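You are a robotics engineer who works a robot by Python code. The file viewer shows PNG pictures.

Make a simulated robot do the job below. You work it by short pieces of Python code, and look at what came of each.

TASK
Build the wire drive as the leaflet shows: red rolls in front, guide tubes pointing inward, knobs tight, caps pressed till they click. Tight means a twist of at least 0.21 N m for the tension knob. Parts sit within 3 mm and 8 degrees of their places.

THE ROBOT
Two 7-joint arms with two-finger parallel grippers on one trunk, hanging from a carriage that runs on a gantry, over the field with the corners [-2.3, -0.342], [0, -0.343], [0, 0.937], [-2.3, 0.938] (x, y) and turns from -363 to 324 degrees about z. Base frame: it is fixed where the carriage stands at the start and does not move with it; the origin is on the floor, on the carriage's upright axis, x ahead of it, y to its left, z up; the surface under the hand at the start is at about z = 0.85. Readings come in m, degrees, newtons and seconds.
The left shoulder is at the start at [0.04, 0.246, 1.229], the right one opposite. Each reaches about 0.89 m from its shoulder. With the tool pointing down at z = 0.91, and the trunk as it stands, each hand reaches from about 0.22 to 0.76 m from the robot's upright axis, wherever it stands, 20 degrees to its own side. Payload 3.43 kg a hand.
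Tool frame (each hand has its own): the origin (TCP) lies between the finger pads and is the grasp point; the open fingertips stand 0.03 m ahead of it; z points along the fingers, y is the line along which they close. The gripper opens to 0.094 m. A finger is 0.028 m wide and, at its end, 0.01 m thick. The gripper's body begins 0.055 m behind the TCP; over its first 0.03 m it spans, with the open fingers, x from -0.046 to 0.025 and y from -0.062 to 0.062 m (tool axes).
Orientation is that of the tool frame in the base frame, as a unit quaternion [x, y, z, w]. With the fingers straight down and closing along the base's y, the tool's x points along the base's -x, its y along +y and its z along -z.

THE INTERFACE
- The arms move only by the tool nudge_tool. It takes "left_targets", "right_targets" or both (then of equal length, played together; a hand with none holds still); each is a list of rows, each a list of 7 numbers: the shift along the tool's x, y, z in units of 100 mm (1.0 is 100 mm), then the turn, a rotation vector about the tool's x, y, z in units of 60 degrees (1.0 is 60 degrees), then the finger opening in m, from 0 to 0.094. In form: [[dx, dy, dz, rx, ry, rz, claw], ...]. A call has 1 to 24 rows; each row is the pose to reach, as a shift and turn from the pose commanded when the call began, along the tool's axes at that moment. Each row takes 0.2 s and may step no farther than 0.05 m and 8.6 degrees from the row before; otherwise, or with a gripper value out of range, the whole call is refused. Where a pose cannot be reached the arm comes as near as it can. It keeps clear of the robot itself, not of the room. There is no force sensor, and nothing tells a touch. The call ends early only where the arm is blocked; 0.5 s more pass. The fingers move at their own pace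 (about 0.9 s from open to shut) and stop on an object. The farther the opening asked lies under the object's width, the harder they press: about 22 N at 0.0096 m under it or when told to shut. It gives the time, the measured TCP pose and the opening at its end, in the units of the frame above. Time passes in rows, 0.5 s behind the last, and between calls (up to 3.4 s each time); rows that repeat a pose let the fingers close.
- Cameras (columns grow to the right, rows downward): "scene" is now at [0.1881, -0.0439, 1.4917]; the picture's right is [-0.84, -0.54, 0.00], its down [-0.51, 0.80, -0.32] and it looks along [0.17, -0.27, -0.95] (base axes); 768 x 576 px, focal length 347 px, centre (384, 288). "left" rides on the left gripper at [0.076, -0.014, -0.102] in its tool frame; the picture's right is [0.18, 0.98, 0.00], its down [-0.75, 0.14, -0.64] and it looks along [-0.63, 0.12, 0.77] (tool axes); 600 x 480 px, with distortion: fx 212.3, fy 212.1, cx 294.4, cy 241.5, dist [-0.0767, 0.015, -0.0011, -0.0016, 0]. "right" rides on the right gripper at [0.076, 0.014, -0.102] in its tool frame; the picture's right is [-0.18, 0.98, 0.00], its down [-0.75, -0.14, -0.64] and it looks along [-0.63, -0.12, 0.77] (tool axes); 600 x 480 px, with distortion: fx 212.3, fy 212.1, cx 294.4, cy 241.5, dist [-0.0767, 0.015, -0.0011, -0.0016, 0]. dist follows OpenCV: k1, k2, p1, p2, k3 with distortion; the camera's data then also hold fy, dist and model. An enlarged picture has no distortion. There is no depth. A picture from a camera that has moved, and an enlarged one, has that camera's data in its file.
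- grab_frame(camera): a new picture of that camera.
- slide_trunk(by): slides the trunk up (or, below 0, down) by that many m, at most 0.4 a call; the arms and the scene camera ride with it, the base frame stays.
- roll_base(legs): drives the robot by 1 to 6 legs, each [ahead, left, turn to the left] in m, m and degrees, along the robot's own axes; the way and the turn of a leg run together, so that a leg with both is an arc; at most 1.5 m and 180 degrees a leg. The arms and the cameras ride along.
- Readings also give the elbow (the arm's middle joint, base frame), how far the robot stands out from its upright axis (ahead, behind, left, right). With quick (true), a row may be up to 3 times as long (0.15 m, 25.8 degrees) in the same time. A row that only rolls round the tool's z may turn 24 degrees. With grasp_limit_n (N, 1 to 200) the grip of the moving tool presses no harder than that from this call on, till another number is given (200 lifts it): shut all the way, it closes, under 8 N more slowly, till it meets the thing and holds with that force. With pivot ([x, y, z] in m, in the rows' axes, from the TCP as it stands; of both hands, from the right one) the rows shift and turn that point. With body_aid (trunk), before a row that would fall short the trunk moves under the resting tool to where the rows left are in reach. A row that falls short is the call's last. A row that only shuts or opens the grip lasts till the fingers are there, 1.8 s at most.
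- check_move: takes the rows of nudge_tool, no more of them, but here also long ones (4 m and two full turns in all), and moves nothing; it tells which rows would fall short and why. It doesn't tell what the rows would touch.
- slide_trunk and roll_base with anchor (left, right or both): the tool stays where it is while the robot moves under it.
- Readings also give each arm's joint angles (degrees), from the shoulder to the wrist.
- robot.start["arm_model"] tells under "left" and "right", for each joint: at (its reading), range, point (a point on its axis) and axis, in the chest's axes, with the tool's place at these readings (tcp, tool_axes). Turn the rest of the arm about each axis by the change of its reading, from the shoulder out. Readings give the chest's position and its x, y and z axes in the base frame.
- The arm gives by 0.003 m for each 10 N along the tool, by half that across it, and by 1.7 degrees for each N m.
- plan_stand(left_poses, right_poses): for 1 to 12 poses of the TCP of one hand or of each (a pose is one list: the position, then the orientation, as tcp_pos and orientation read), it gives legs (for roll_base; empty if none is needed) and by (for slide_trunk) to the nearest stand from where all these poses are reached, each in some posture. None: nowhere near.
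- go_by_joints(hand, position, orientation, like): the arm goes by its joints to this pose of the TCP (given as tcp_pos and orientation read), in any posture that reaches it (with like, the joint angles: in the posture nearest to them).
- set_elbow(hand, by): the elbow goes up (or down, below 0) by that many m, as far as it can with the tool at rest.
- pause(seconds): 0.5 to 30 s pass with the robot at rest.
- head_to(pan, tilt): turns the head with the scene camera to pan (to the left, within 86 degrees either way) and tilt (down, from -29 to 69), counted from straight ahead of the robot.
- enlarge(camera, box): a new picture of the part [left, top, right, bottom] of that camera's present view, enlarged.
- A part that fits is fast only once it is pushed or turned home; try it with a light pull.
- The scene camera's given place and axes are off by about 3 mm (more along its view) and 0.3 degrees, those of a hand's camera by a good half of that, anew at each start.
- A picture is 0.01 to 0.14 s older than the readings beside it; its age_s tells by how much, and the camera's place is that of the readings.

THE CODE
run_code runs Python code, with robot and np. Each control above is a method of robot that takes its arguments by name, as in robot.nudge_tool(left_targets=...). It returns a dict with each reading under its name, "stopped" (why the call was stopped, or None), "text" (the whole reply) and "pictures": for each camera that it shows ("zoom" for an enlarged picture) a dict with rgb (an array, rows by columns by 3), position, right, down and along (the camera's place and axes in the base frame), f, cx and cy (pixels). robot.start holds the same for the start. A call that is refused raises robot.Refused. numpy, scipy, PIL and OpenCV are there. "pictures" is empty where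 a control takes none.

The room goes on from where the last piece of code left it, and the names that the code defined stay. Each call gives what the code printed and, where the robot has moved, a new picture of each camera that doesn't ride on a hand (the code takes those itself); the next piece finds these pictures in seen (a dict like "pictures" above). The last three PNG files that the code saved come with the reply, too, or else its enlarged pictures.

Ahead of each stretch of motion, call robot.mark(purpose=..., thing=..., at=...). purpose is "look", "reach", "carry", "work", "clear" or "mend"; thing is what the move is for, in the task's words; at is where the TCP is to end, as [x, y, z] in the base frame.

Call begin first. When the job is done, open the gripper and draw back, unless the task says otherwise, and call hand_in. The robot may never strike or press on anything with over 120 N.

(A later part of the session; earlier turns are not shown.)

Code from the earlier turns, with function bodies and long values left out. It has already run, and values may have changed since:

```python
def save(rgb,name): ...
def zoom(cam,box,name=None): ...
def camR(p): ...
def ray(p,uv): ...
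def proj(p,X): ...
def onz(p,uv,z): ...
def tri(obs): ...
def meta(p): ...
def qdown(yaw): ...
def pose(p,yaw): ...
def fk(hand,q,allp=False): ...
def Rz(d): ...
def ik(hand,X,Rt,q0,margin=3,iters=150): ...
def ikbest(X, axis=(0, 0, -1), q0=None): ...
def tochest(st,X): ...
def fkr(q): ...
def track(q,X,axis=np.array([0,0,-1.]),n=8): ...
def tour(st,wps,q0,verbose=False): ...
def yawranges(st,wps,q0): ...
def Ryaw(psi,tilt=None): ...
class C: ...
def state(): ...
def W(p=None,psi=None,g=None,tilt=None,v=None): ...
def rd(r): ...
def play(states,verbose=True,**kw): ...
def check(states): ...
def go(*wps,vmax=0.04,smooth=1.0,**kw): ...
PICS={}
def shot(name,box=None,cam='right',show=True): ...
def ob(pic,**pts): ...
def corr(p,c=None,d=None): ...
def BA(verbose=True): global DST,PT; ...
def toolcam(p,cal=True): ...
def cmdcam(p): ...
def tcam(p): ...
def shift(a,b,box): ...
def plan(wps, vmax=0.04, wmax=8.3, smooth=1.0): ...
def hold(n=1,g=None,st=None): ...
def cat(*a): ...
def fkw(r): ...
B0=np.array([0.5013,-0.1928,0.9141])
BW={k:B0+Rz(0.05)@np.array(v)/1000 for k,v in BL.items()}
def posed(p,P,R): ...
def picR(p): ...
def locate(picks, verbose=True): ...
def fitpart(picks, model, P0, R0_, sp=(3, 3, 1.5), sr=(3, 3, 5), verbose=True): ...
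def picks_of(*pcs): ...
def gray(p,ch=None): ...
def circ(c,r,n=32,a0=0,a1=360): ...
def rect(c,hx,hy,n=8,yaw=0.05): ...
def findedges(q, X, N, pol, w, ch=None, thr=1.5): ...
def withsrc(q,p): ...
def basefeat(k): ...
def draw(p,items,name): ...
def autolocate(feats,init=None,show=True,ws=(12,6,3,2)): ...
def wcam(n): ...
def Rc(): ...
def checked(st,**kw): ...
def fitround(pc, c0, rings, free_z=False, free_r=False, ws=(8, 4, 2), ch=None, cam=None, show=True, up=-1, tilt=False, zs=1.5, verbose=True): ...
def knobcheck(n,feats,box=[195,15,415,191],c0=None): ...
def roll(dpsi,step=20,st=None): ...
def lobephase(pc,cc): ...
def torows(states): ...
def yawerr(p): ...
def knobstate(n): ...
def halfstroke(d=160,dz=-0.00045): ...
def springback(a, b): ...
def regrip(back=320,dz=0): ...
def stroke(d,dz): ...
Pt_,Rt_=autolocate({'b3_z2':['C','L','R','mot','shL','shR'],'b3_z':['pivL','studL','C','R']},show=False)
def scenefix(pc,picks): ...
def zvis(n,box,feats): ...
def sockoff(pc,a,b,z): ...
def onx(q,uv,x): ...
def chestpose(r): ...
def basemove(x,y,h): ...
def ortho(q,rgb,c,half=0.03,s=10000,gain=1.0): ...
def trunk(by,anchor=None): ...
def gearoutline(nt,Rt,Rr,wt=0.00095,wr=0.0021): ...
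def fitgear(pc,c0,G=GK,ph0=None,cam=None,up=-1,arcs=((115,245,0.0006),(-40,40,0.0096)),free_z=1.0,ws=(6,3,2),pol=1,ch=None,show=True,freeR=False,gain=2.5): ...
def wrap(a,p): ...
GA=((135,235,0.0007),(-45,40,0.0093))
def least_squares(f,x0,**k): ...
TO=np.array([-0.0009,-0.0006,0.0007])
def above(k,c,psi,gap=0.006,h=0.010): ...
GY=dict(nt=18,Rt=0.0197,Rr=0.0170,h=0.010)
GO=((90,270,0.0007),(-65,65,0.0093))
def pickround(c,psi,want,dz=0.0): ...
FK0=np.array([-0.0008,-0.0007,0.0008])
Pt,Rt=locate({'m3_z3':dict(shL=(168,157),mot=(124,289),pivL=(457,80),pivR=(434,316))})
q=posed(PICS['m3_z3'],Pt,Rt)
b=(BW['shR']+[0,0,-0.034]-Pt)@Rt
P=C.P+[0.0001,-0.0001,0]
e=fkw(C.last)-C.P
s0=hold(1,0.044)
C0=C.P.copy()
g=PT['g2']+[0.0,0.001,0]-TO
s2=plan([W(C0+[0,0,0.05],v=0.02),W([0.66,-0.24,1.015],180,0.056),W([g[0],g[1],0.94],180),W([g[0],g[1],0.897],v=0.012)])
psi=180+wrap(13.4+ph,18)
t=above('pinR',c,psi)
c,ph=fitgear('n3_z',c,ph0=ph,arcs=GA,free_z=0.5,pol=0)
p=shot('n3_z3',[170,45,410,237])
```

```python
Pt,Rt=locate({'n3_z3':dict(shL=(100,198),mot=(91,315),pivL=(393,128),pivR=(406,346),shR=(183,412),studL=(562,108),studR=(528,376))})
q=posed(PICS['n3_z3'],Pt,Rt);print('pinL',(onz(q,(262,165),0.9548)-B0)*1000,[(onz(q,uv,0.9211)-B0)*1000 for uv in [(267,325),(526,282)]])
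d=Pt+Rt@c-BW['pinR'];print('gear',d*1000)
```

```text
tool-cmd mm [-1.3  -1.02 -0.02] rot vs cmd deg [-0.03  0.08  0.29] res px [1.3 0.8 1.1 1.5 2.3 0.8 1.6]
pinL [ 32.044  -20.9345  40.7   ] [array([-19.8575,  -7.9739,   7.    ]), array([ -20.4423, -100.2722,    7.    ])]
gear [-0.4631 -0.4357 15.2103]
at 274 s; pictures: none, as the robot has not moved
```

```python
P=C.P+[0.0001,0.0,0]
go(W(P+[0,0,-0.014],v=0.004),W(P+[0,0,-0.0315]),vmax=0.008)
p=shot('n4_z',[225,140,365,252],show=False);save(np.clip(p['rgb']*1.8,0,255),'n4_z.png');e=fkw(C.last)-C.P;print(e)
assert abs(e[2])<0.003
robot.mark(purpose='clear',thing='fourth black gear',at=(C.P+[0,0,0.05]).tolist())
s0=hold(1,0.044);C0=C.P.copy();C.g=0.044
Pn,Rn=locate({'j3_z2':dict(shL=(88,212),pivL=(363,124),studL=(519,152)),'j3_z3':dict(shL=(212,461),pivL=(414,396),studL=(529,417))},False)
q=posed(PICS['b3_full'],Pt_,Rt_);PT['red2']=onz(q,(434,217),0.866);print(PT['red2'])
g=PT['red2']-TO
s2=plan([W(C0+[0,0,0.055],v=0.02),W([0.62,-0.32,1.02],180,0.056),W([g[0],g[1],0.95],180),W([g[0],g[1],0.900],v=0.012)])
robot.mark(purpose='reach',thing='red roll',at=[g[0],g[1],0.888])
checked(cat(s0,s2))
p=shot('o1_z',[235,140,355,236]);print(fkw(C.last)-C.P)
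s=shot('s_a',[378,305,462,380],cam='scene')
```

```text
t 275.2 rows 7 cmd [ 0.4698 -0.2128  0.9621] 180.8 err mm [-1.5 -2.3  1.1] deg [-0.    0.34  0.26] gap 0.039 q [ 17. 110. -88. 134. -20. -22.  -6.] trunk 1.4008
[-0.0017 -0.0017  0.0005]
[ 0.6441 -0.3552  0.866 ]
t 279.2 rows 16 cmd [ 0.645  -0.3546  0.9   ] 180.0 err mm [-0.3 -1.9  0.6] deg [0.11 0.34 0.  ] gap 0.056 q [  21.  104. -112.   95.    1.    8.  -18.] trunk 1.3985
[-0.0005 -0.0006 -0.0003]
at 279 s; pictures: scene, n4_z.png, o1_z.png, s_a.png
```

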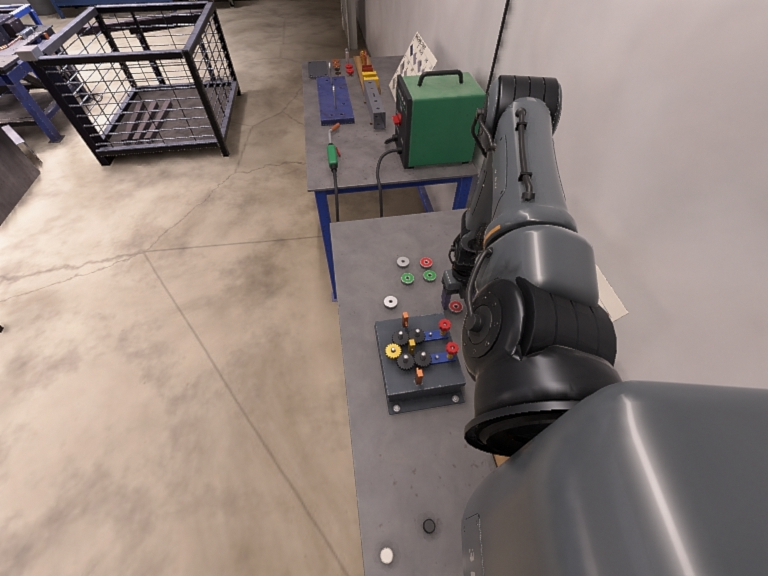

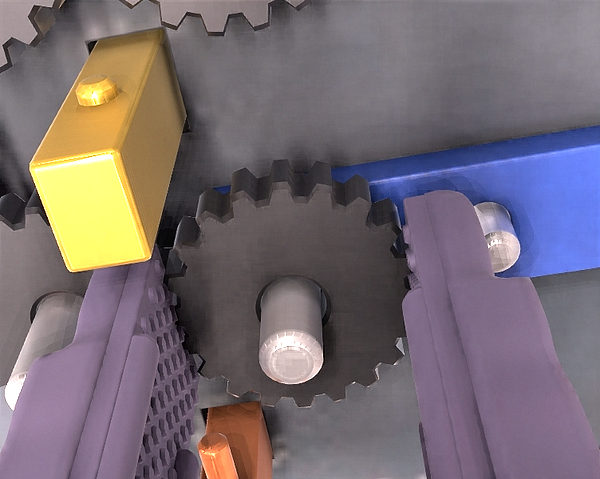

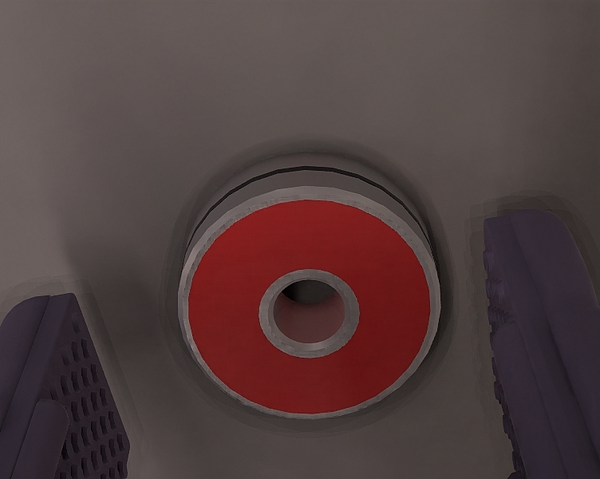

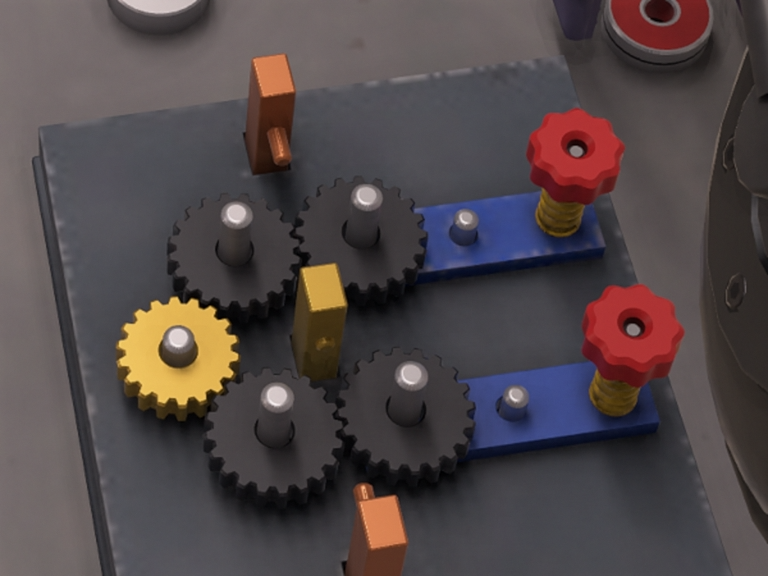

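```python
q=tcam(PICS['o1_z']);c0=onz(q,(309,313),0.0338)
RED=(1,-1,0)
c=fitround('o1_z',c0,[(.018,0,-1,0,360),(.0075,0,1,0,360)],free_r=True,ch=RED,ws=(8,4,2))
for h in (0.007,0.012,0.013,0.014): print(h,proj(q,c+[0.02,0,h]))
q=cmdcam(PICS['j0_z2']);fitround('j0_z2',onz(q,(500,290),0.8662),[(.018,0,-1,0,360),(.0075,0,1,0,360)],free_r=True,ch=RED,cam=q,up=1,show=False)
```

```text
centre [ 1.53  2.66 33.8 ] tilt [-0.  0.] r [np.float64(18.18), np.float64(7.6)] med px 0.07 n 96
0.007 [282.9371 169.3419]
0.012 [283.2097 155.9275]
0.013 [283.2625 153.3249]
0.014 [283.3149 150.7482]
centre [ 826.76 -314.14  866.2 ] tilt [ 0. -0.] r [np.float64(18.26), np.float64(7.63)] med px 0.03 n 96
at 279 s; pictures: o_o1_z.png
```

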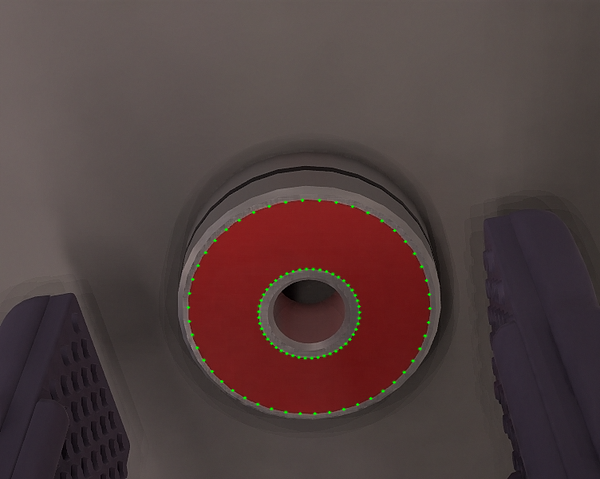

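```python
RR=[(.0182,0,-1,-50,45),(.0182,0,-1,135,235),(.0076,0,1,0,360)]
pickround(c,180,[0.0,0,0.0225])
p=shot('o2_z',[240,150,350,238],show=False);print(fkw(C.last)-C.P)
c=fitround('o2_z',[0,0,0.0225],RR,ch=RED,free_z=True,ws=(10,5,2),show=False)
t=above('shR',c,180,h=0.014)
robot.mark(purpose='carry',thing='red roll',at=[t[0],t[1],0.968])
checked(plan([W(C.P+[0,0,0.05],v=0.025),W([0.62,-0.30,1.025]),W([t[0]+0.015,t[1]-0.01,1.018],v=0.03),W([t[0],t[1],1.01],v=0.02),W(t,v=0.006)]))
p=shot('o3_z',[240,150,350,238],show=False);print(fkw(C.last)-C.P)
c=fitround('o3_z',c,RR,ch=RED,free_z=True,ws=(6,4,2))
p=shot('o3_z3',[205,45,445,237],show=False)
Pt,Rt=autolocate({'o3_z3':['shL','mot','pivL','pivR','pinL','pinR']},init=TO+fkw(C.last)-C.P-FK0,ws=(5,3,2))
print('roll',(Pt+Rt@c-BW['shR'])*1000)
```

```text
t 281.5 rows 5 cmd [ 0.6467 -0.3572  0.8887] 180.0 err mm [ 0.  -0.9  1.5] deg [0.   0.23 0.  ] gap 0.0389 q [  21.  102. -113.   93.    2.    8.  -18.] trunk 1.3985
[-0.0008 -0.0006 -0.    ]
centre [ 0.31  0.3  22.35] tilt [-0.  0.] r [np.float64(18.2), np.float64(18.2), np.float64(7.6)] med px 0.13 n 144
t 284.8 rows 15 cmd [ 0.4699 -0.1708  0.9968] 180.0 err mm [-1.1 -2.2  0.2] deg [0.   0.23 0.  ] gap 0.0389 q [ 19. 112. -77. 138. -33. -20.   5.] trunk 1.3993
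[-0.0004 -0.0016 -0.0005]
centre [ 0.3   0.31 22.4 ] tilt [-0.  0.] r [np.float64(18.2), np.float64(18.2), np.float64(7.6)] med px 0.13 n 144
tool-cmd mm [-1.34 -1.97  0.85] rot vs cmd [ 0.    0.09 -0.03] n 120 med px 0.91
roll [-0.4922 -1.3702 20.1001]
at 285 s; pictures: scene, o_o3_z.png, o_o3_z3.png
```

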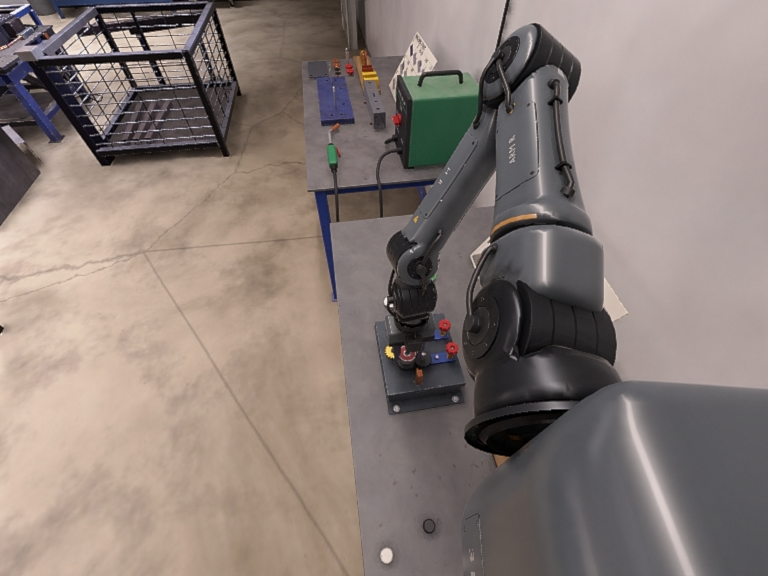

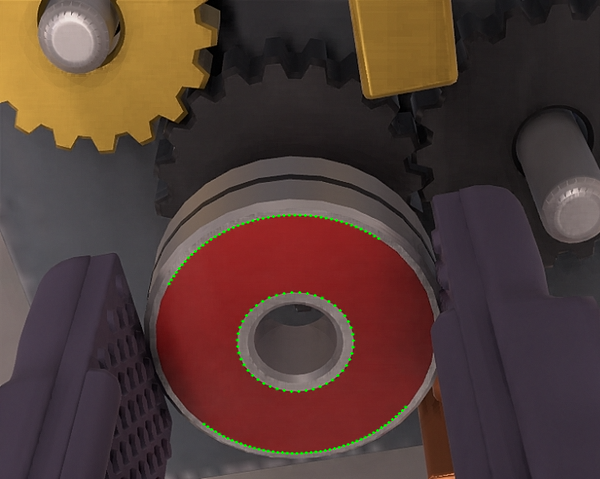

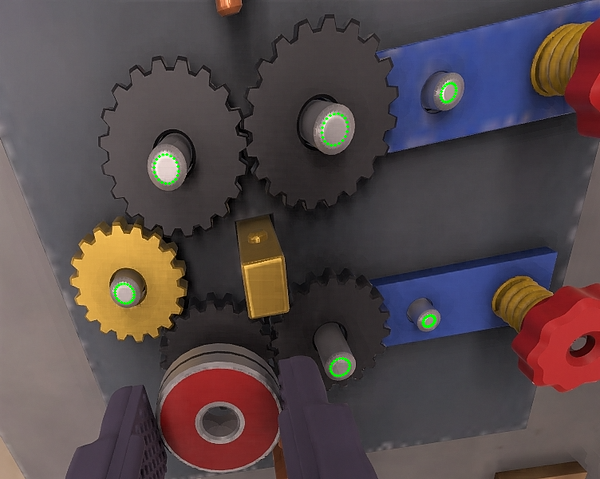

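```python
P=C.P+[0.0004,0.001,0]
go(W(P+[0,0,-0.003],v=0.003),W(P+[0,0,-0.014],v=0.004),W(P+[0,0,-0.0297]),vmax=0.006)
p=shot('o4_z',[225,140,365,252]);e=fkw(C.last)-C.P;print(e)
cc=fitround('o4_z',c,RR,ch=RED,free_z=True,ws=(6,4,2),show=False)
assert abs(e[2])<0.003 and np.linalg.norm(cc-c)<0.0012
robot.mark(purpose='clear',thing='red roll',at=(C.P+[0,0,0.05]).tolist())
s0=hold(1,0.045);C0=C.P.copy();C.g=0.045
g=np.array([0.8268,-0.3141,0.8662])
s2=plan([W(C0+[0,0,0.045],v=0.02),W([0.62,-0.20,1.015],180,0.054),W([g[0]-0.01,g[1]+0.005,0.96]),W([g[0],g[1],0.93],v=0.025),W([g[0],g[1],0.900],v=0.012)])
robot.mark(purpose='reach',thing='second red roll',at=[g[0],g[1],0.888])
checked(cat(s0,s2))
p=shot('p1_z',[235,140,355,236],show=False);print(fkw(C.last)-C.P)
RF=[(.0182,0,-1,0,360),(.0076,0,1,0,360)]
c=fitround('p1_z',[0,0,0.034],RF,ch=RED,free_z=True,ws=(20,10,4,2))
s=shot('s_a',[378,305,462,380],cam='scene')
```

```text
t 286.7 rows 8 cmd [ 0.4703 -0.1698  0.9671] 180.0 err mm [-1.2 -2.2  2.8] deg [0.   0.34 0.  ] gap 0.0389 q [ 18. 107. -79. 134. -31. -22.   3.] trunk 1.3995
[-0.0011 -0.0025  0.0014]
centre [ 0.28  0.19 22.37] tilt [-0.  0.] r [np.float64(18.2), np.float64(18.2), np.float64(7.6)] med px 0.11 n 136
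t 291.2 rows 18 cmd [ 0.8268 -0.3141  0.9   ] 180.0 err mm [-0.7 -1.   0. ] deg [0.   0.23 0.  ] gap 0.054 q [ 12.  87. -91.  48. -14.  38. -22.] trunk 1.402
[ 0.0009 -0.0015  0.0012]
centre [ 1.11 -0.93 33.32] tilt [-0.  0.] r [np.float64(18.2), np.float64(7.6)] med px 0.15 n 96
at 291 s; pictures: scene, o4_z.png, o_p1_z.png, s_a.png
```

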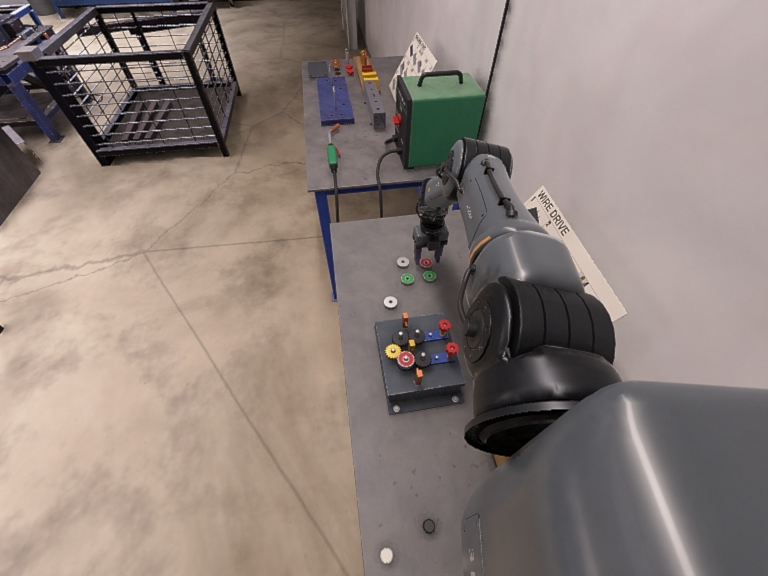

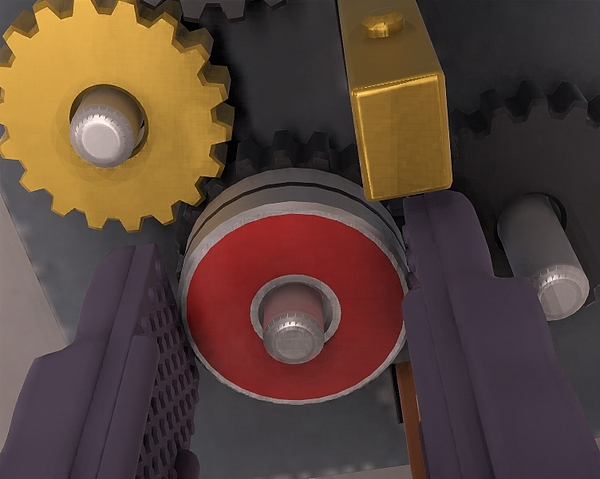

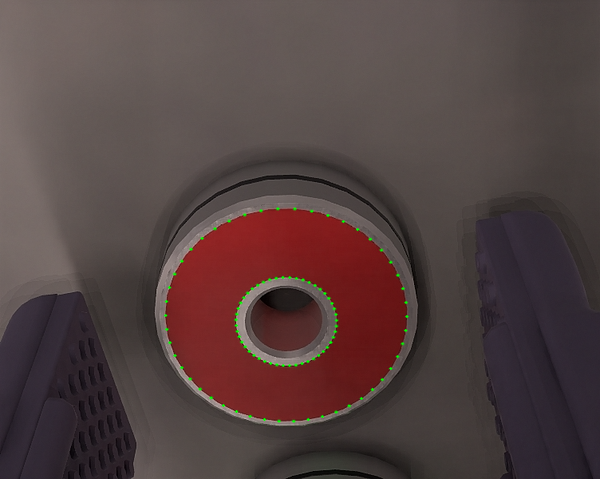

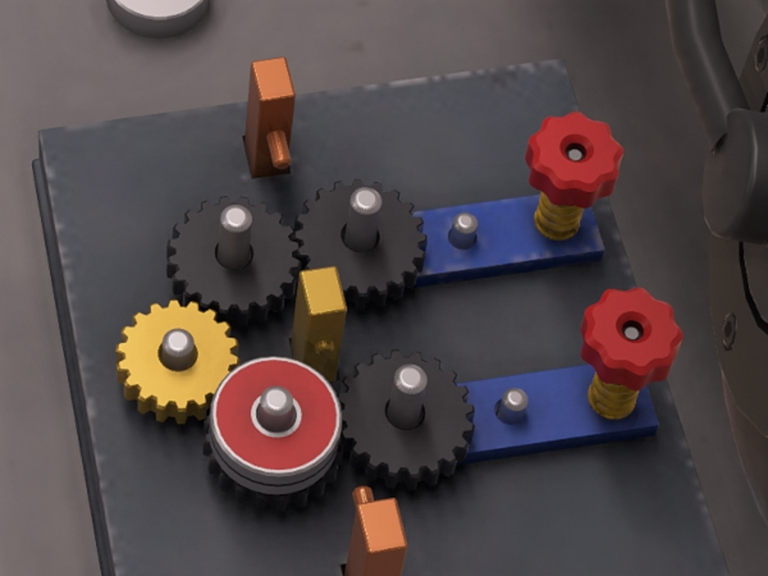

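```python
def line(a,b,n,pol,k=14):
    X=B0+np.linspace(a,b,k)/1000;return X,np.tile(np.array(n,float),(k,1)),pol
LF=[line(np.array([124.7,70,-59.1]),np.array([124.6,-105,-59.1]),(1,0,0),1,30),line(np.array([97,74.1,0]),np.array([20,74.1,0]),(0,1,0),0),line(np.array([97,-109.8,0]),np.array([60,-109.8,0]),(0,-1,0),0),line(np.array([100,70,0]),np.array([99.9,-105,0]),(1,0,0),0,30)]
pickround(c,180,[0.0,0,0.0225])
p=shot('p2_z',[240,150,350,238],show=False);print(fkw(C.last)-C.P)
c=fitround('p2_z',[0,0,0.0225],RR,ch=RED,free_z=True,ws=(10,5,2),show=False)
TO=np.array([-0.0011,-0.0011,0.0007])
t=above('shL',c,180,h=0.014)
robot.mark(purpose='carry',thing='second red roll',at=[t[0],t[1],0.968])
checked(plan([W(C.P+[0,0,0.05],v=0.025),W([0.68,-0.22,1.02]),W([t[0]+0.015,t[1],1.016],v=0.03),W([t[0],t[1],1.01],v=0.02),W(t,v=0.006)]))
p=shot('p3_z',[240,150,350,238],show=False);print(fkw(C.last)-C.P)
c=fitround('p3_z',c,RR,ch=RED,free_z=True,ws=(6,4,2))
p=shot('p3_z3',[190,15,470,239],show=False)
Pt,Rt=autolocate({'p3_z3':LF+['pivL','pinL','pivR']},init=TO+fkw(C.last)-C.P-FK0,ws=(5,3,2))
print('roll',(Pt+Rt@c-BW['shL'])*1000)
```

```text
t 293.6 rows 5 cmd [ 0.8288 -0.3136  0.8892] 180.0 err mm [-1.9 -0.9  0.9] deg [0.   0.23 0.  ] gap 0.0388 q [ 12.  84. -91.  45. -14.  39. -22.] trunk 1.402
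[ 0.0006 -0.0014  0.0014]
centre [-0.71  0.31 22.75] tilt [-0.  0.] r [np.float64(18.2), np.float64(18.2), np.float64(7.6)] med px 0.14 n 144
t 297.2 rows 16 cmd [ 0.5351 -0.1703  0.9972] 180.0 err mm [-0.1 -2.4  2. ] deg [-0.11  0.11  0.11] gap 0.0 q [ 20. 114. -76. 128. -33. -10.  -1.] trunk 1.4016
[-0.0001 -0.0014  0.0031]
centre [-0.71 -0.78 22.74] tilt [ 0. -0.] r [np.float64(18.2), np.float64(18.2), np.float64(7.6)] med px 1.02 n 9
tool-cmd mm [-1.09 -2.88  0.66] rot vs cmd [0.08 0.26 0.02] n 148 med px 0.26
roll [-0.0828 -0.6575 19.972 ]
at 297 s; pictures: scene, o_p3_z.png, o_p3_z3.png
```

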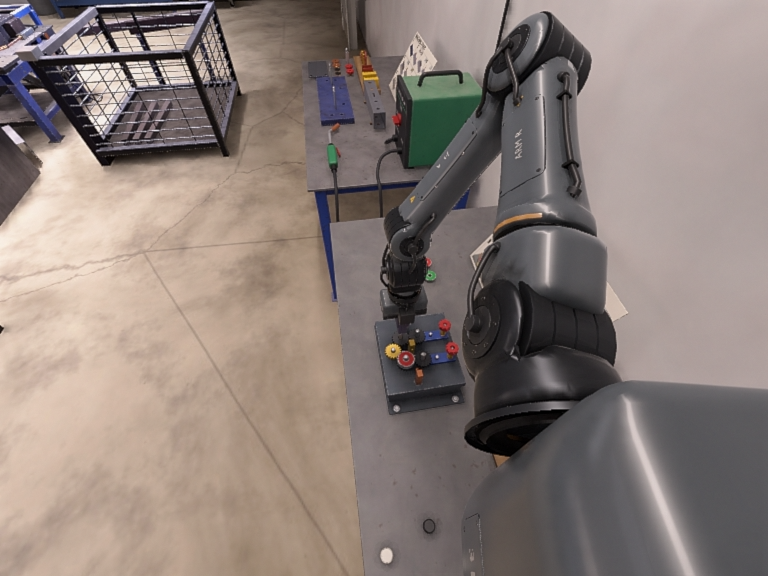

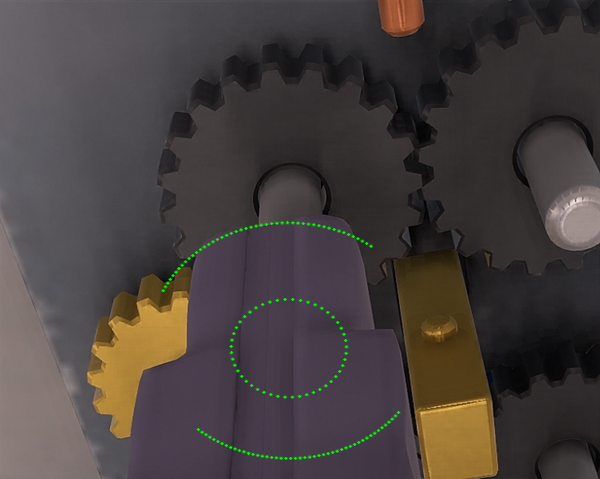

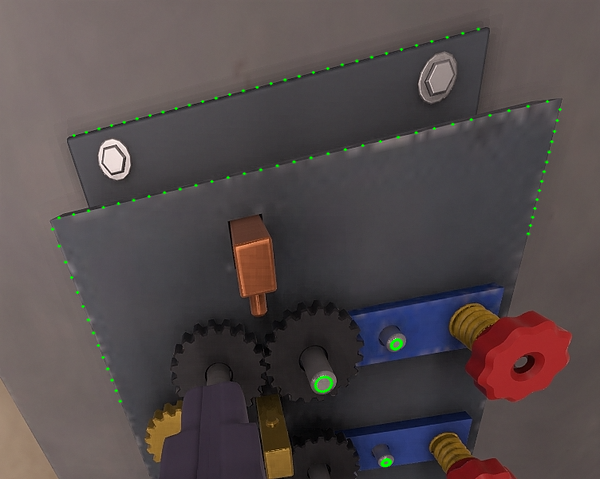

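```python
s=shot('s_a',[385,235,465,295],cam='scene');p=shot('p3_full');save(PICS['p2_z']['rgb'],'p2_z.png')
```

```text
at 297 s; pictures: s_a.png, p3_full.png, p2_z.png
```

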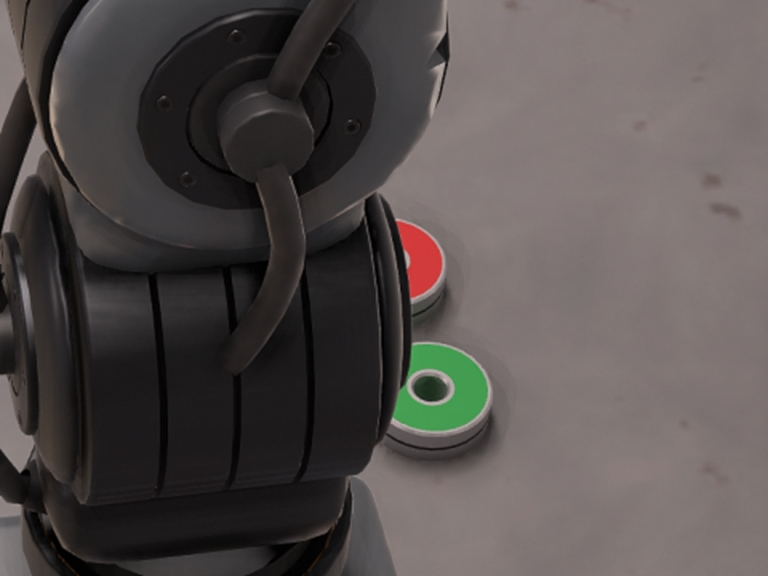

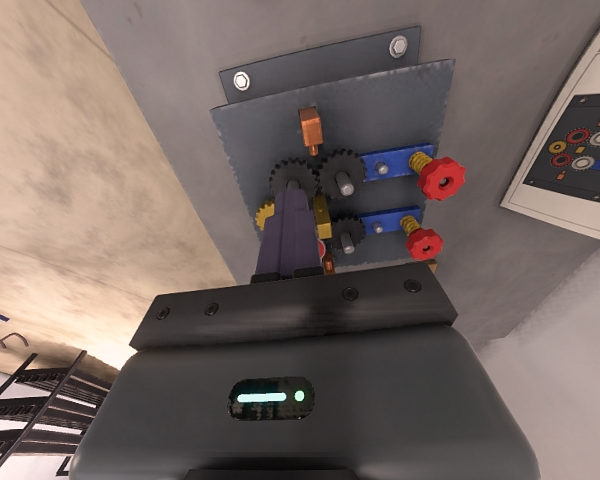

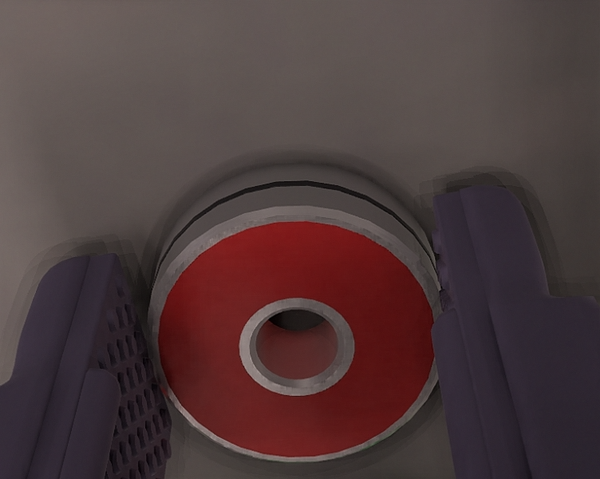

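```python
q=corr(PICS['s_a']);gr=onz(q,(430,387),0.8662);rr=onz(q,(387,260),0.8662);print(gr,rr,onz(cmdcam(PICS['j0_z2']),(446,404),0.8662))
g=rr+(onz(cmdcam(PICS['j0_z2']),(446,404),0.8662)-gr)+[0.001,0,0];print(g)
robot.mark(purpose='mend',thing='second red roll',at=[g[0],g[1],0.885])
s2=plan([W(C.P+[0.03,0,0.015],g=0.056),W([g[0]-0.01,g[1]+0.005,0.96]),W([g[0],g[1],0.93],v=0.025),W([g[0],g[1],0.902],v=0.012)])
checked(s2)
p=shot('p5_z',[230,135,360,239],show=False);print(fkw(C.last)-C.P)
c=fitround('p5_z',[0,0,0.036],RF,ch=RED,free_z=True,ws=(24,12,6,2))
```

```text
[ 0.7715 -0.3124  0.8662] [ 0.8275 -0.3117  0.8662] [ 0.7722 -0.3122  0.8662]
[ 0.8291 -0.3115  0.8662]
t 300.2 rows 13 cmd [ 0.8291 -0.3115  0.902 ] 180.0 err mm [-1.7 -1.7  0.1] deg [-0.11  0.11  0.  ] gap 0.0563 q [ 12.  86. -91.  48. -15.  38. -23.] trunk 1.4025
[-0.0022 -0.0019  0.    ]
centre [ 0.22 -1.48 35.07] tilt [ 0. -0.] r [np.float64(18.2), np.float64(7.6)] med px 0.11 n 96
at 300 s; pictures: scene, o_p5_z.png
```

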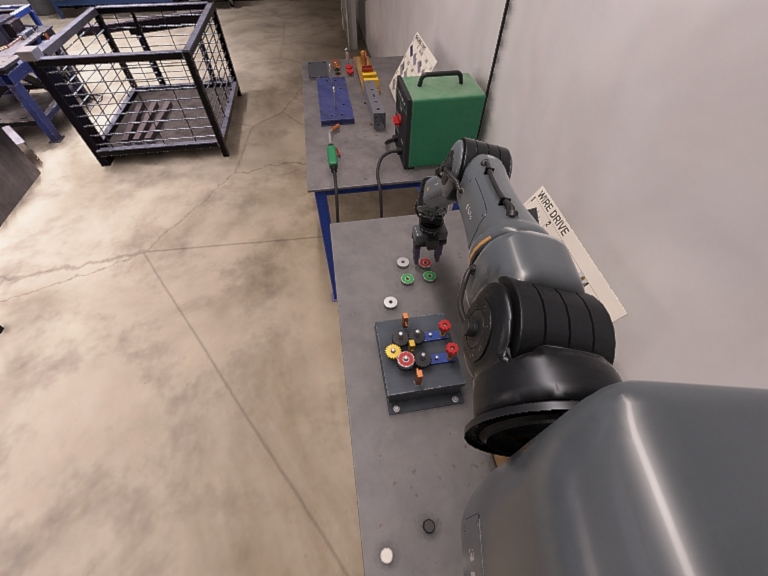

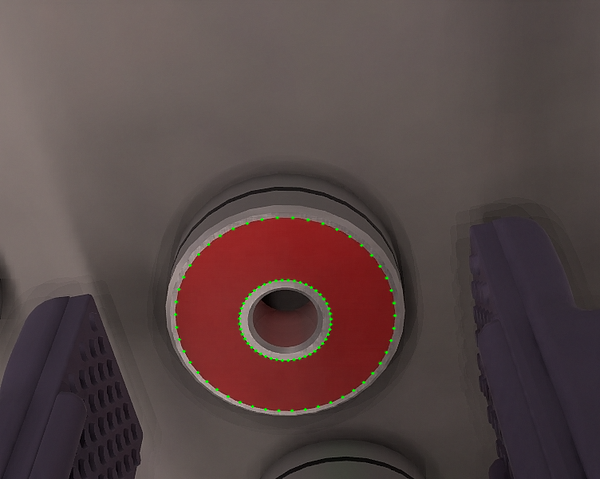

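```python
pickround(c,180,[0.0,0,0.019])
p=shot('p6_z',[240,150,350,238],show=False)
c=fitround('p6_z',[0,0,0.019],RR,ch=RED,free_z=True,ws=(10,5,2),show=False)
t=above('shL',c,180,h=0.014)
robot.mark(purpose='carry',thing='second red roll',at=[t[0],t[1],0.964])
go(W(C.P+[0,0,0.008],v=0.006),W(C.P+[0,0,0.03]),vmax=0.015)
p=shot('p7_z',[240,150,350,238],show=False)
assert C.last['right_finger_gap']>0.035
c=fitround('p7_z',c,RR,ch=RED,free_z=True,ws=(10,5,2))
```

```text
t 302.7 rows 6 cmd [ 0.8287 -0.3106  0.8859] 180.0 err mm [-0.9 -1.   0.1] deg [-0.11  0.11  0.  ] gap 0.0395 q [ 12.  83. -91.  44. -14.  38. -22.] trunk 1.4025
centre [-0.41  0.25 18.9 ] tilt [0. 0.] r [np.float64(18.2), np.float64(18.2), np.float64(7.6)] med px 0.13 n 144
t 303.9 rows 4 cmd [ 0.8287 -0.3106  0.9159] 180.0 err mm [-1.2 -0.3  0.4] deg [-0.11  0.11  0.  ] gap 0.0395 q [ 13.  89. -90.  51. -16.  37. -24.] trunk 1.4025
centre [-0.42  0.25 18.9 ] tilt [0. 0.] r [np.float64(18.2), np.float64(18.2), np.float64(7.6)] med px 0.14 n 144
at 304 s; pictures: scene, o_p7_z.png
```

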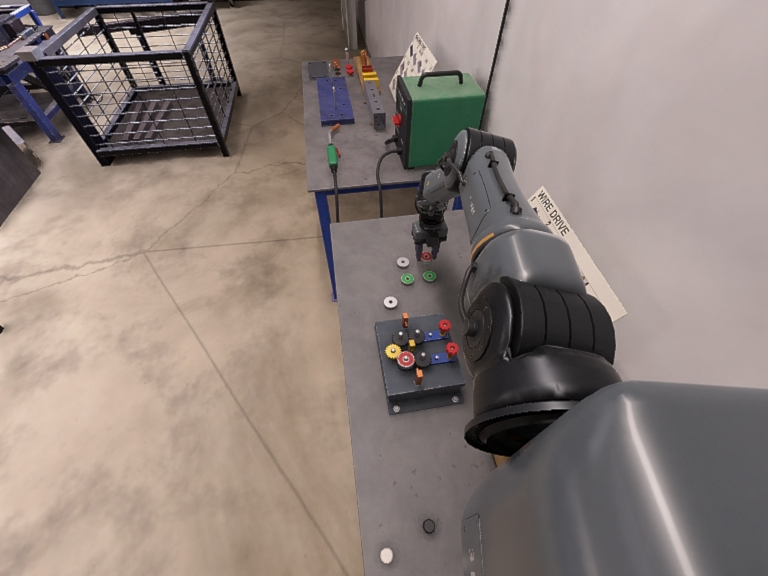

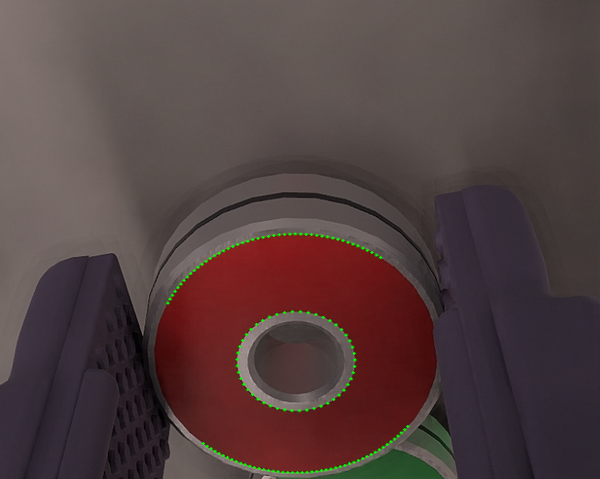

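```python
t=above('shL',c,180,h=0.014)+[0,0.0007,0]
checked(plan([W([0.80,-0.29,0.97],v=0.03),W([0.68,-0.22,1.018]),W([t[0]+0.015,t[1],1.013],v=0.03),W([t[0],t[1],1.006],v=0.02),W(t,v=0.006)],vmax=0.035))
assert C.last['right_finger_gap']>0.035
p=shot('p8_z',[240,150,350,238],show=False);print(fkw(C.last)-C.P)
c=fitround('p8_z',c,RR,ch=RED,free_z=True,ws=(6,4,2))
p=shot('p8_z3',[190,10,470,234],show=False)
Pt,Rt=autolocate({'p8_z3':LF+['pivL','pinL','pivR']},init=TO+fkw(C.last)-C.P-FK0,ws=(8,5,3,2))
print('roll',(Pt+Rt@c-BW['shL'])*1000)
```

```text
t 307.1 rows 15 cmd [ 0.5348 -0.1696  0.9933] 180.0 err mm [-1.  -1.9  0.9] deg [-0.11  0.23  0.  ] gap 0.0395 q [ 20. 113. -77. 128. -33. -10.  -1.] trunk 1.4017
[-0.0013 -0.0024  0.002 ]
centre [-0.42  0.25 18.95] tilt [0. 0.] r [np.float64(18.2), np.float64(18.2), np.float64(7.6)] med px 0.15 n 144
tool-cmd mm [-1.05 -2.59  1.54] rot vs cmd [ 0.25  0.4  -0.06] n 136 med px 0.21
roll [-0.0908 -0.71   20.7933]
at 307 s; pictures: scene, o_p8_z.png, o_p8_z3.png
```

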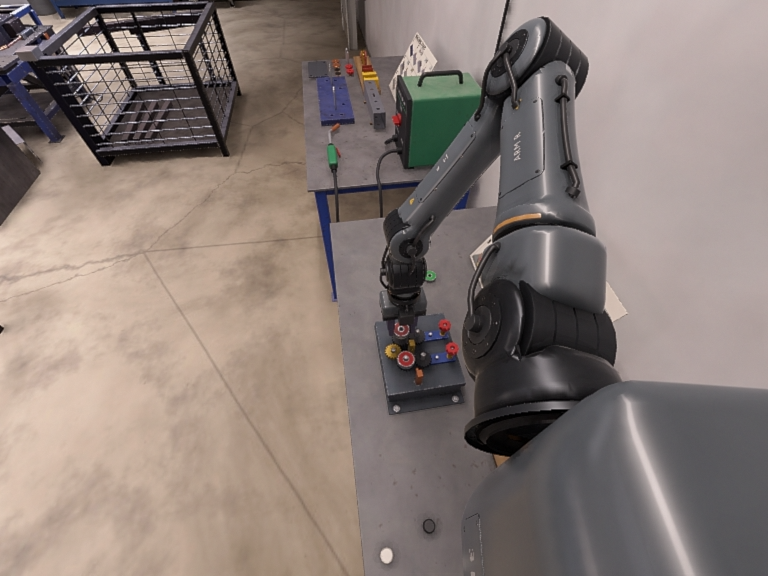

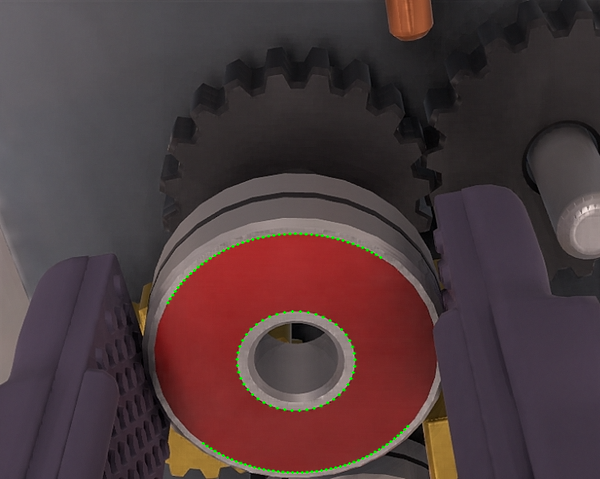

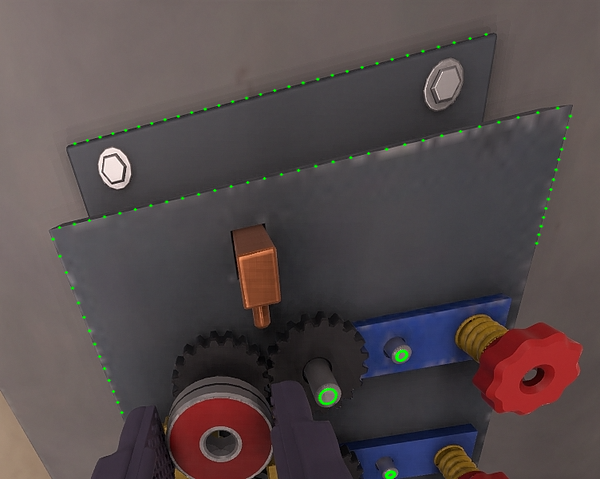

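```python
P=C.P+[0.0001,0.0004,0]
go(W(P+[0,0,-0.003],v=0.003),W(P+[0,0,-0.014],v=0.004),W(P+[0,0,-0.030]),vmax=0.006)
p=shot('p9_z',[225,140,365,252]);e=fkw(C.last)-C.P;print(e)
cc=fitround('p9_z',c,RR,ch=RED,free_z=True,ws=(6,4,2),show=False)
assert abs(e[2])<0.003 and np.linalg.norm(cc-c)<0.0012
robot.mark(purpose='clear',thing='second red roll',at=(C.P+[0,0,0.05]).tolist())
s0=hold(1,0.045);C0=C.P.copy();C.g=0.045
q=cmdcam(PICS['j0_z2']);g=onz(q,(351,219),0.8662)+[0.001,0.0005,0];print(g)
g=g-Ryaw(225)@np.array([0.0035,0,0])
s2=plan([W(C0+[0,0,0.047],v=0.02),W([0.62,-0.185,1.012],192,0.054),W([g[0]-0.01,g[1]+0.003,0.96],225),W([g[0],g[1],0.93],v=0.025),W([g[0],g[1],0.901],v=0.012)])
robot.mark(purpose='reach',thing='grey roll',at=[g[0],g[1],0.885])
checked(cat(s0,s2))
p=shot('q1_z',[235,140,355,236]);print(fkw(C.last)-C.P)
s=shot('s_a',[378,305,462,380],cam='scene')
```

```text
t 309.1 rows 8 cmd [ 0.5349 -0.1692  0.9633] 180.0 err mm [-1.1 -2.7  2.7] deg [-0.11  0.23  0.  ] gap 0.0395 q [ 19. 108. -79. 124. -31. -12.  -2.] trunk 1.4018
[-0.0005 -0.0025  0.0037]
centre [-0.45  0.21 18.94] tilt [0. 0.] r [np.float64(18.2), np.float64(18.2), np.float64(7.6)] med px 0.1 n 135
Traceback (most recent call last):
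  File "code130", line 5, in <module>
    assert abs(e[2])<0.003 and np.linalg.norm(cc-c)<0.0012
           ^^^^^^^^^^^^^^^^^^^^^^^^^^^^^^^^^^^^^^^^^^^^^^^
AssertionError
at 309 s; pictures: scene, p9_z.png
```

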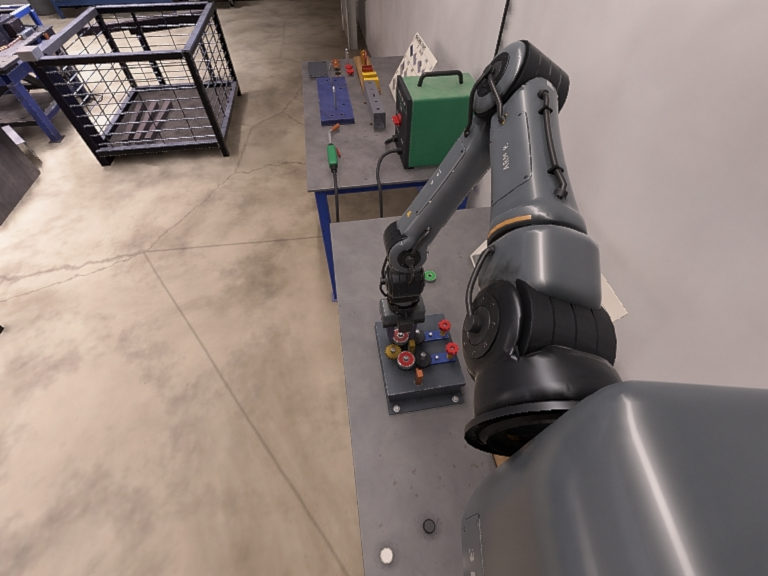

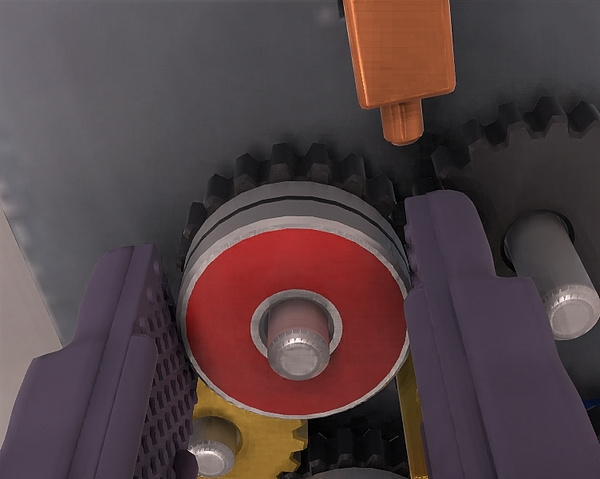

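```python
q=tcam(PICS['p9_z']);print([np.round(onz(q,(297,356),z)*1000,1) for z in (0.008,0.009,0.010,0.011)])
p=shot('p9_z3',[190,0,470,224],show=False)
Pt,Rt=autolocate({'p9_z3':LF+['pivL','pinL']},init=np.array([-.001,-.0025,.002]),ws=(8,5,3,2),show=False)
h=(Pt+Rt@cc-B0)[2];print('roll top above deck',h);assert h<0.0335
robot.mark(purpose='clear',thing='second red roll',at=(C.P+[0,0,0.05]).tolist())
s0=hold(1,0.045);C0=C.P.copy();C.g=0.045
q=cmdcam(PICS['j0_z2']);g=onz(q,(351,219),0.8662)+[0.001,0.0005,0];print(g)
g=g-Ryaw(225)@np.array([0.0035,0,0])
s2=plan([W(C0+[0,0,0.047],v=0.02),W([0.62,-0.185,1.012],192,0.054),W([g[0]-0.01,g[1]+0.003,0.96],225),W([g[0],g[1],0.93],v=0.025),W([g[0],g[1],0.901],v=0.012)])
robot.mark(purpose='reach',thing='grey roll',at=[g[0],g[1],0.885])
checked(cat(s0,s2))
p=shot('q1_z',[235,140,355,236]);print(fkw(C.last)-C.P)
s=shot('s_a',[378,305,462,380],cam='scene')
```

```text
[array([1.7, 0.8, 8. ]), array([1. , 0.6, 9. ]), array([ 0.3,  0.5, 10. ]), array([-0.4,  0.4, 11. ])]
tool-cmd mm [-1.04 -2.39  1.67] rot vs cmd [-0.14  0.29 -0.03] n 114 med px 0.22
roll top above deck 0.031937905834764635
[ 0.8434 -0.2418  0.8662]
t 313.1 rows 16 cmd [ 0.8409 -0.2442  0.901 ] 225.0 err mm [-0.5 -1.9  1.8] deg [-0.15  0.06  0.03] gap 0.0545 q [ 17.  78. -68.  33. -47.  32. -93.] trunk 1.4018
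[-0.0017 -0.0021  0.0008]
at 313 s; pictures: scene, q1_z.png, s_a.png
```

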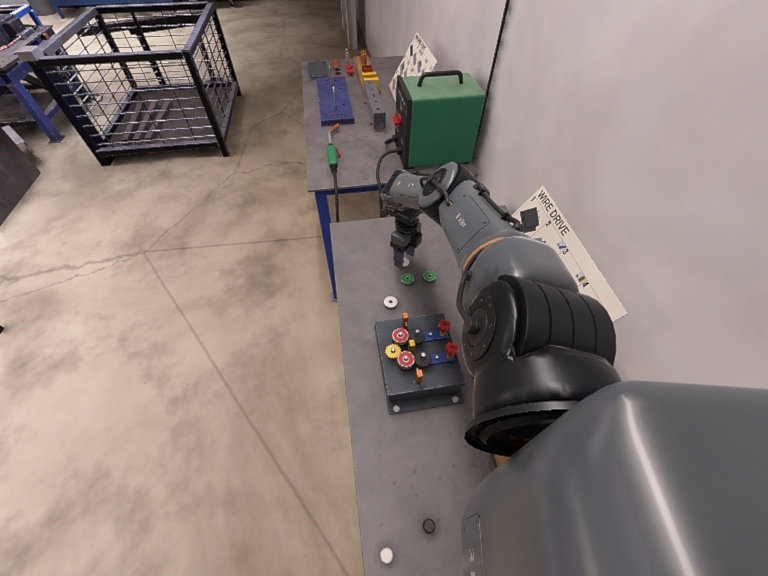

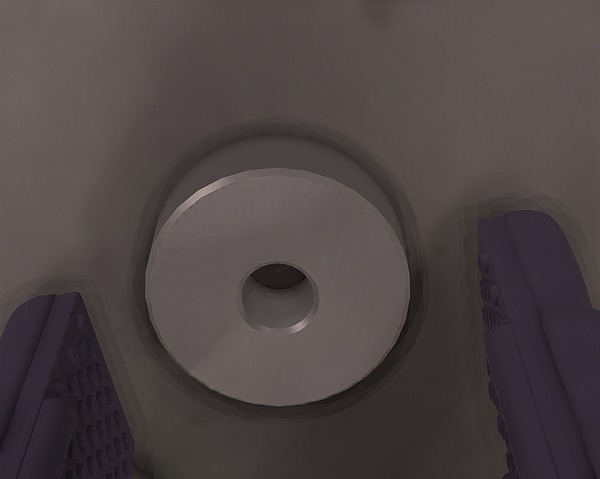

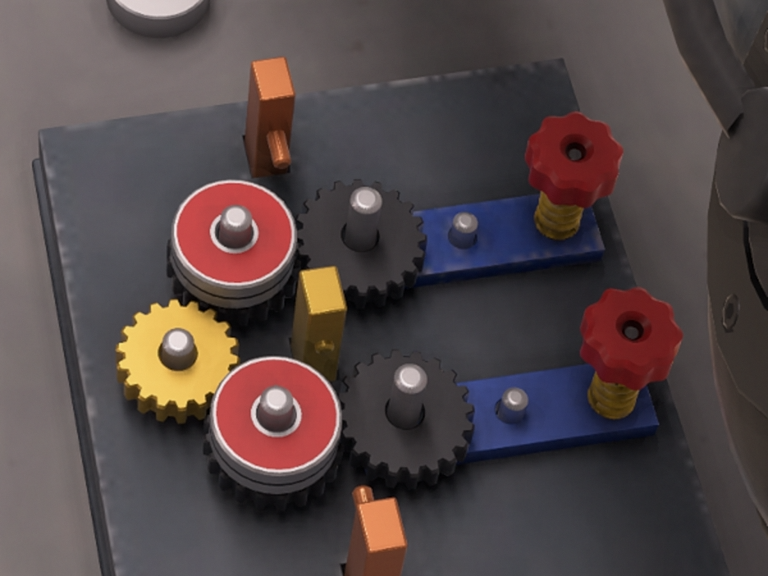

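```python
q=tcam(PICS['q1_z']);c0=onz(q,(279,296),0.035)
GR=[(.02,0.0008,0,-55,50),(.02,0.0008,0,130,240),(.0056,0.0006,1,-70,60)]
c=fitround('q1_z',c0,[(.02,0.0008,0,0,360),(.0056,0.0006,1,-70,60)],free_z=True,zs=1.0,ws=(6,3,2))
pickround(c,225,[0.0035,0,0.0195])
t=above('pinL',np.array([0.0035,0,0.0195]),270,h=0.014)
robot.mark(purpose='carry',thing='grey roll',at=[t[0],t[1],0.964])
go(W(C.P+[0,0,0.008],v=0.006),W(C.P+[-0.003,0,0.03]),vmax=0.015)
p=shot('q2_z',[240,150,350,238],show=False)
assert C.last['right_finger_gap']>0.035
c=fitround('q2_z',[0.0035,0,0.0195],GR,free_z=True,zs=1.0,ws=(10,5,2))
```

```text
centre [ 4.18 -1.64 35.3 ] tilt [-0.  0.] r [np.float64(20.0), np.float64(5.6)] med px 0.17 n 96
t 315.3 rows 6 cmd [ 0.8397 -0.2433  0.8852] 225.0 err mm [-0.  -1.7  0. ] deg [-0.15  0.06  0.18] gap 0.0383 q [ 20.  73. -73.  27. -46.  34. -94.] trunk 1.4018
t 316.6 rows 4 cmd [ 0.8367 -0.2433  0.9152] 225.0 err mm [-0.9 -0.5  0.9] deg [-0.15  0.06  0.18] gap 0.0383 q [ 10.  82. -62.  41. -45.  30. -89.] trunk 1.4018
centre [ 4.07  0.15 18.69] tilt [-0.  0.] r [np.float64(20.0), np.float64(20.0), np.float64(5.6)] med px 0.15 n 144
at 317 s; pictures: scene, o_q1_z.png, o_q2_z.png
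```

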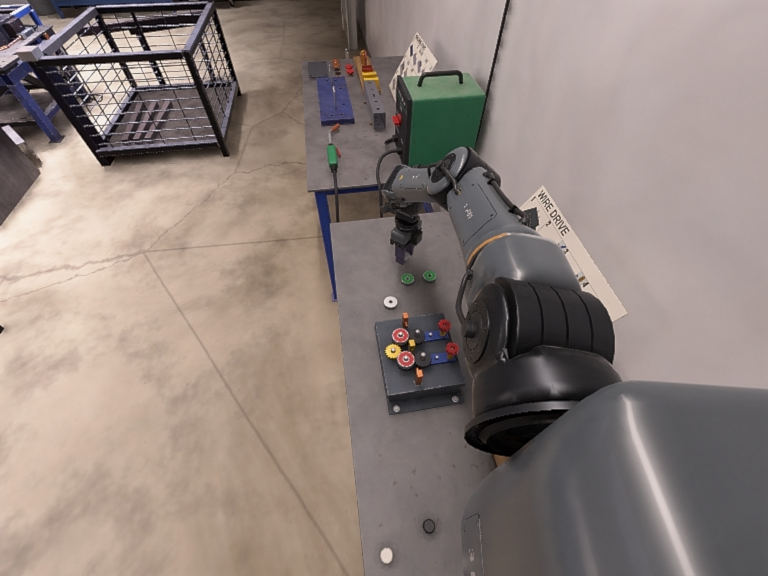

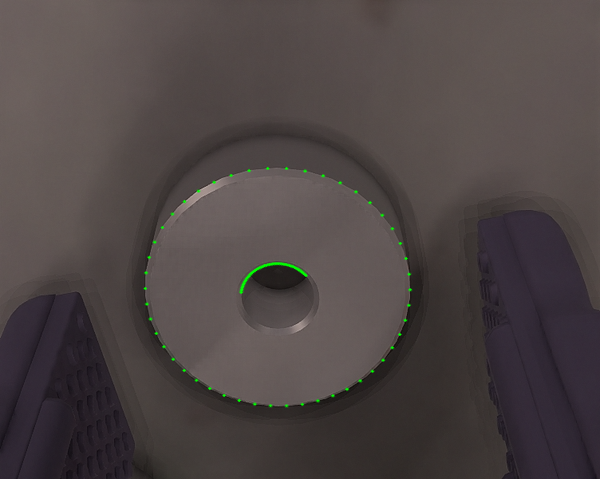

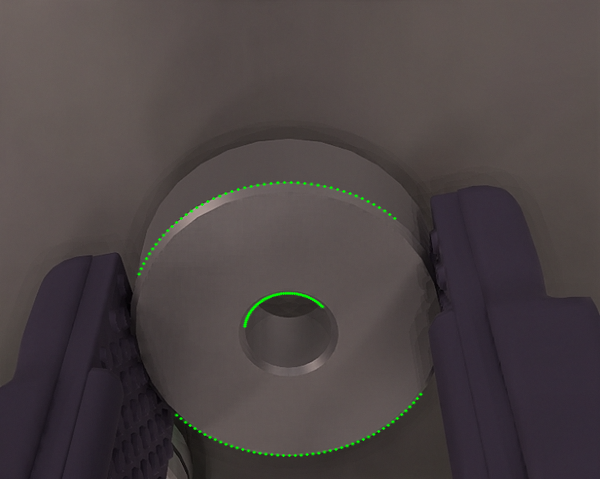

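```python
TO=np.array([-0.0005,-0.0015,0.001])
t=above('pinL',c,270,h=0.014)
checked(plan([W([0.81,-0.24,0.97],232,v=0.03),W([0.68,-0.22,1.018],255),W([t[0]+0.015,t[1],1.013],270,v=0.03),W([t[0],t[1],1.006],v=0.02),W(t,v=0.006)],vmax=0.035))
assert C.last['right_finger_gap']>0.035
p=shot('q3_z',[240,150,350,238],show=False);print(fkw(C.last)-C.P)
c=fitround('q3_z',c,GR,free_z=True,zs=0.7,ws=(6,4,2))
p=shot('q3_z3',[150,50,390,242],show=False)
Pt,Rt=autolocate({'q3_z3':['shL','shR','mot','pinR','pivR']},init=TO+fkw(C.last)-C.P-FK0,ws=(10,6,3,2))
print('roll',(Pt+Rt@c-BW['pinL'])*1000)
```

```text
t 319.8 rows 15 cmd [ 0.5336 -0.2167  0.9925] 270.0 err mm [-1.1 -0.1  0.3] deg [-0.08  0.57  0.16] gap 0.0383 q [  0. 119. -75. 129. -14.  -8. -94.] trunk 1.4016
[-0.001  -0.0003  0.003 ]
centre [ 4.07  0.16 18.75] tilt [-0.  0.] r [np.float64(20.0), np.float64(20.0), np.float64(5.6)] med px 0.15 n 144
tool-cmd mm [ 0.23 -2.72  1.51] rot vs cmd [-0.01  0.46  0.04] n 82 med px 0.66
roll [ 0.588  -1.234  20.4537]
at 320 s; pictures: scene, o_q3_z.png, o_q3_z3.png
```

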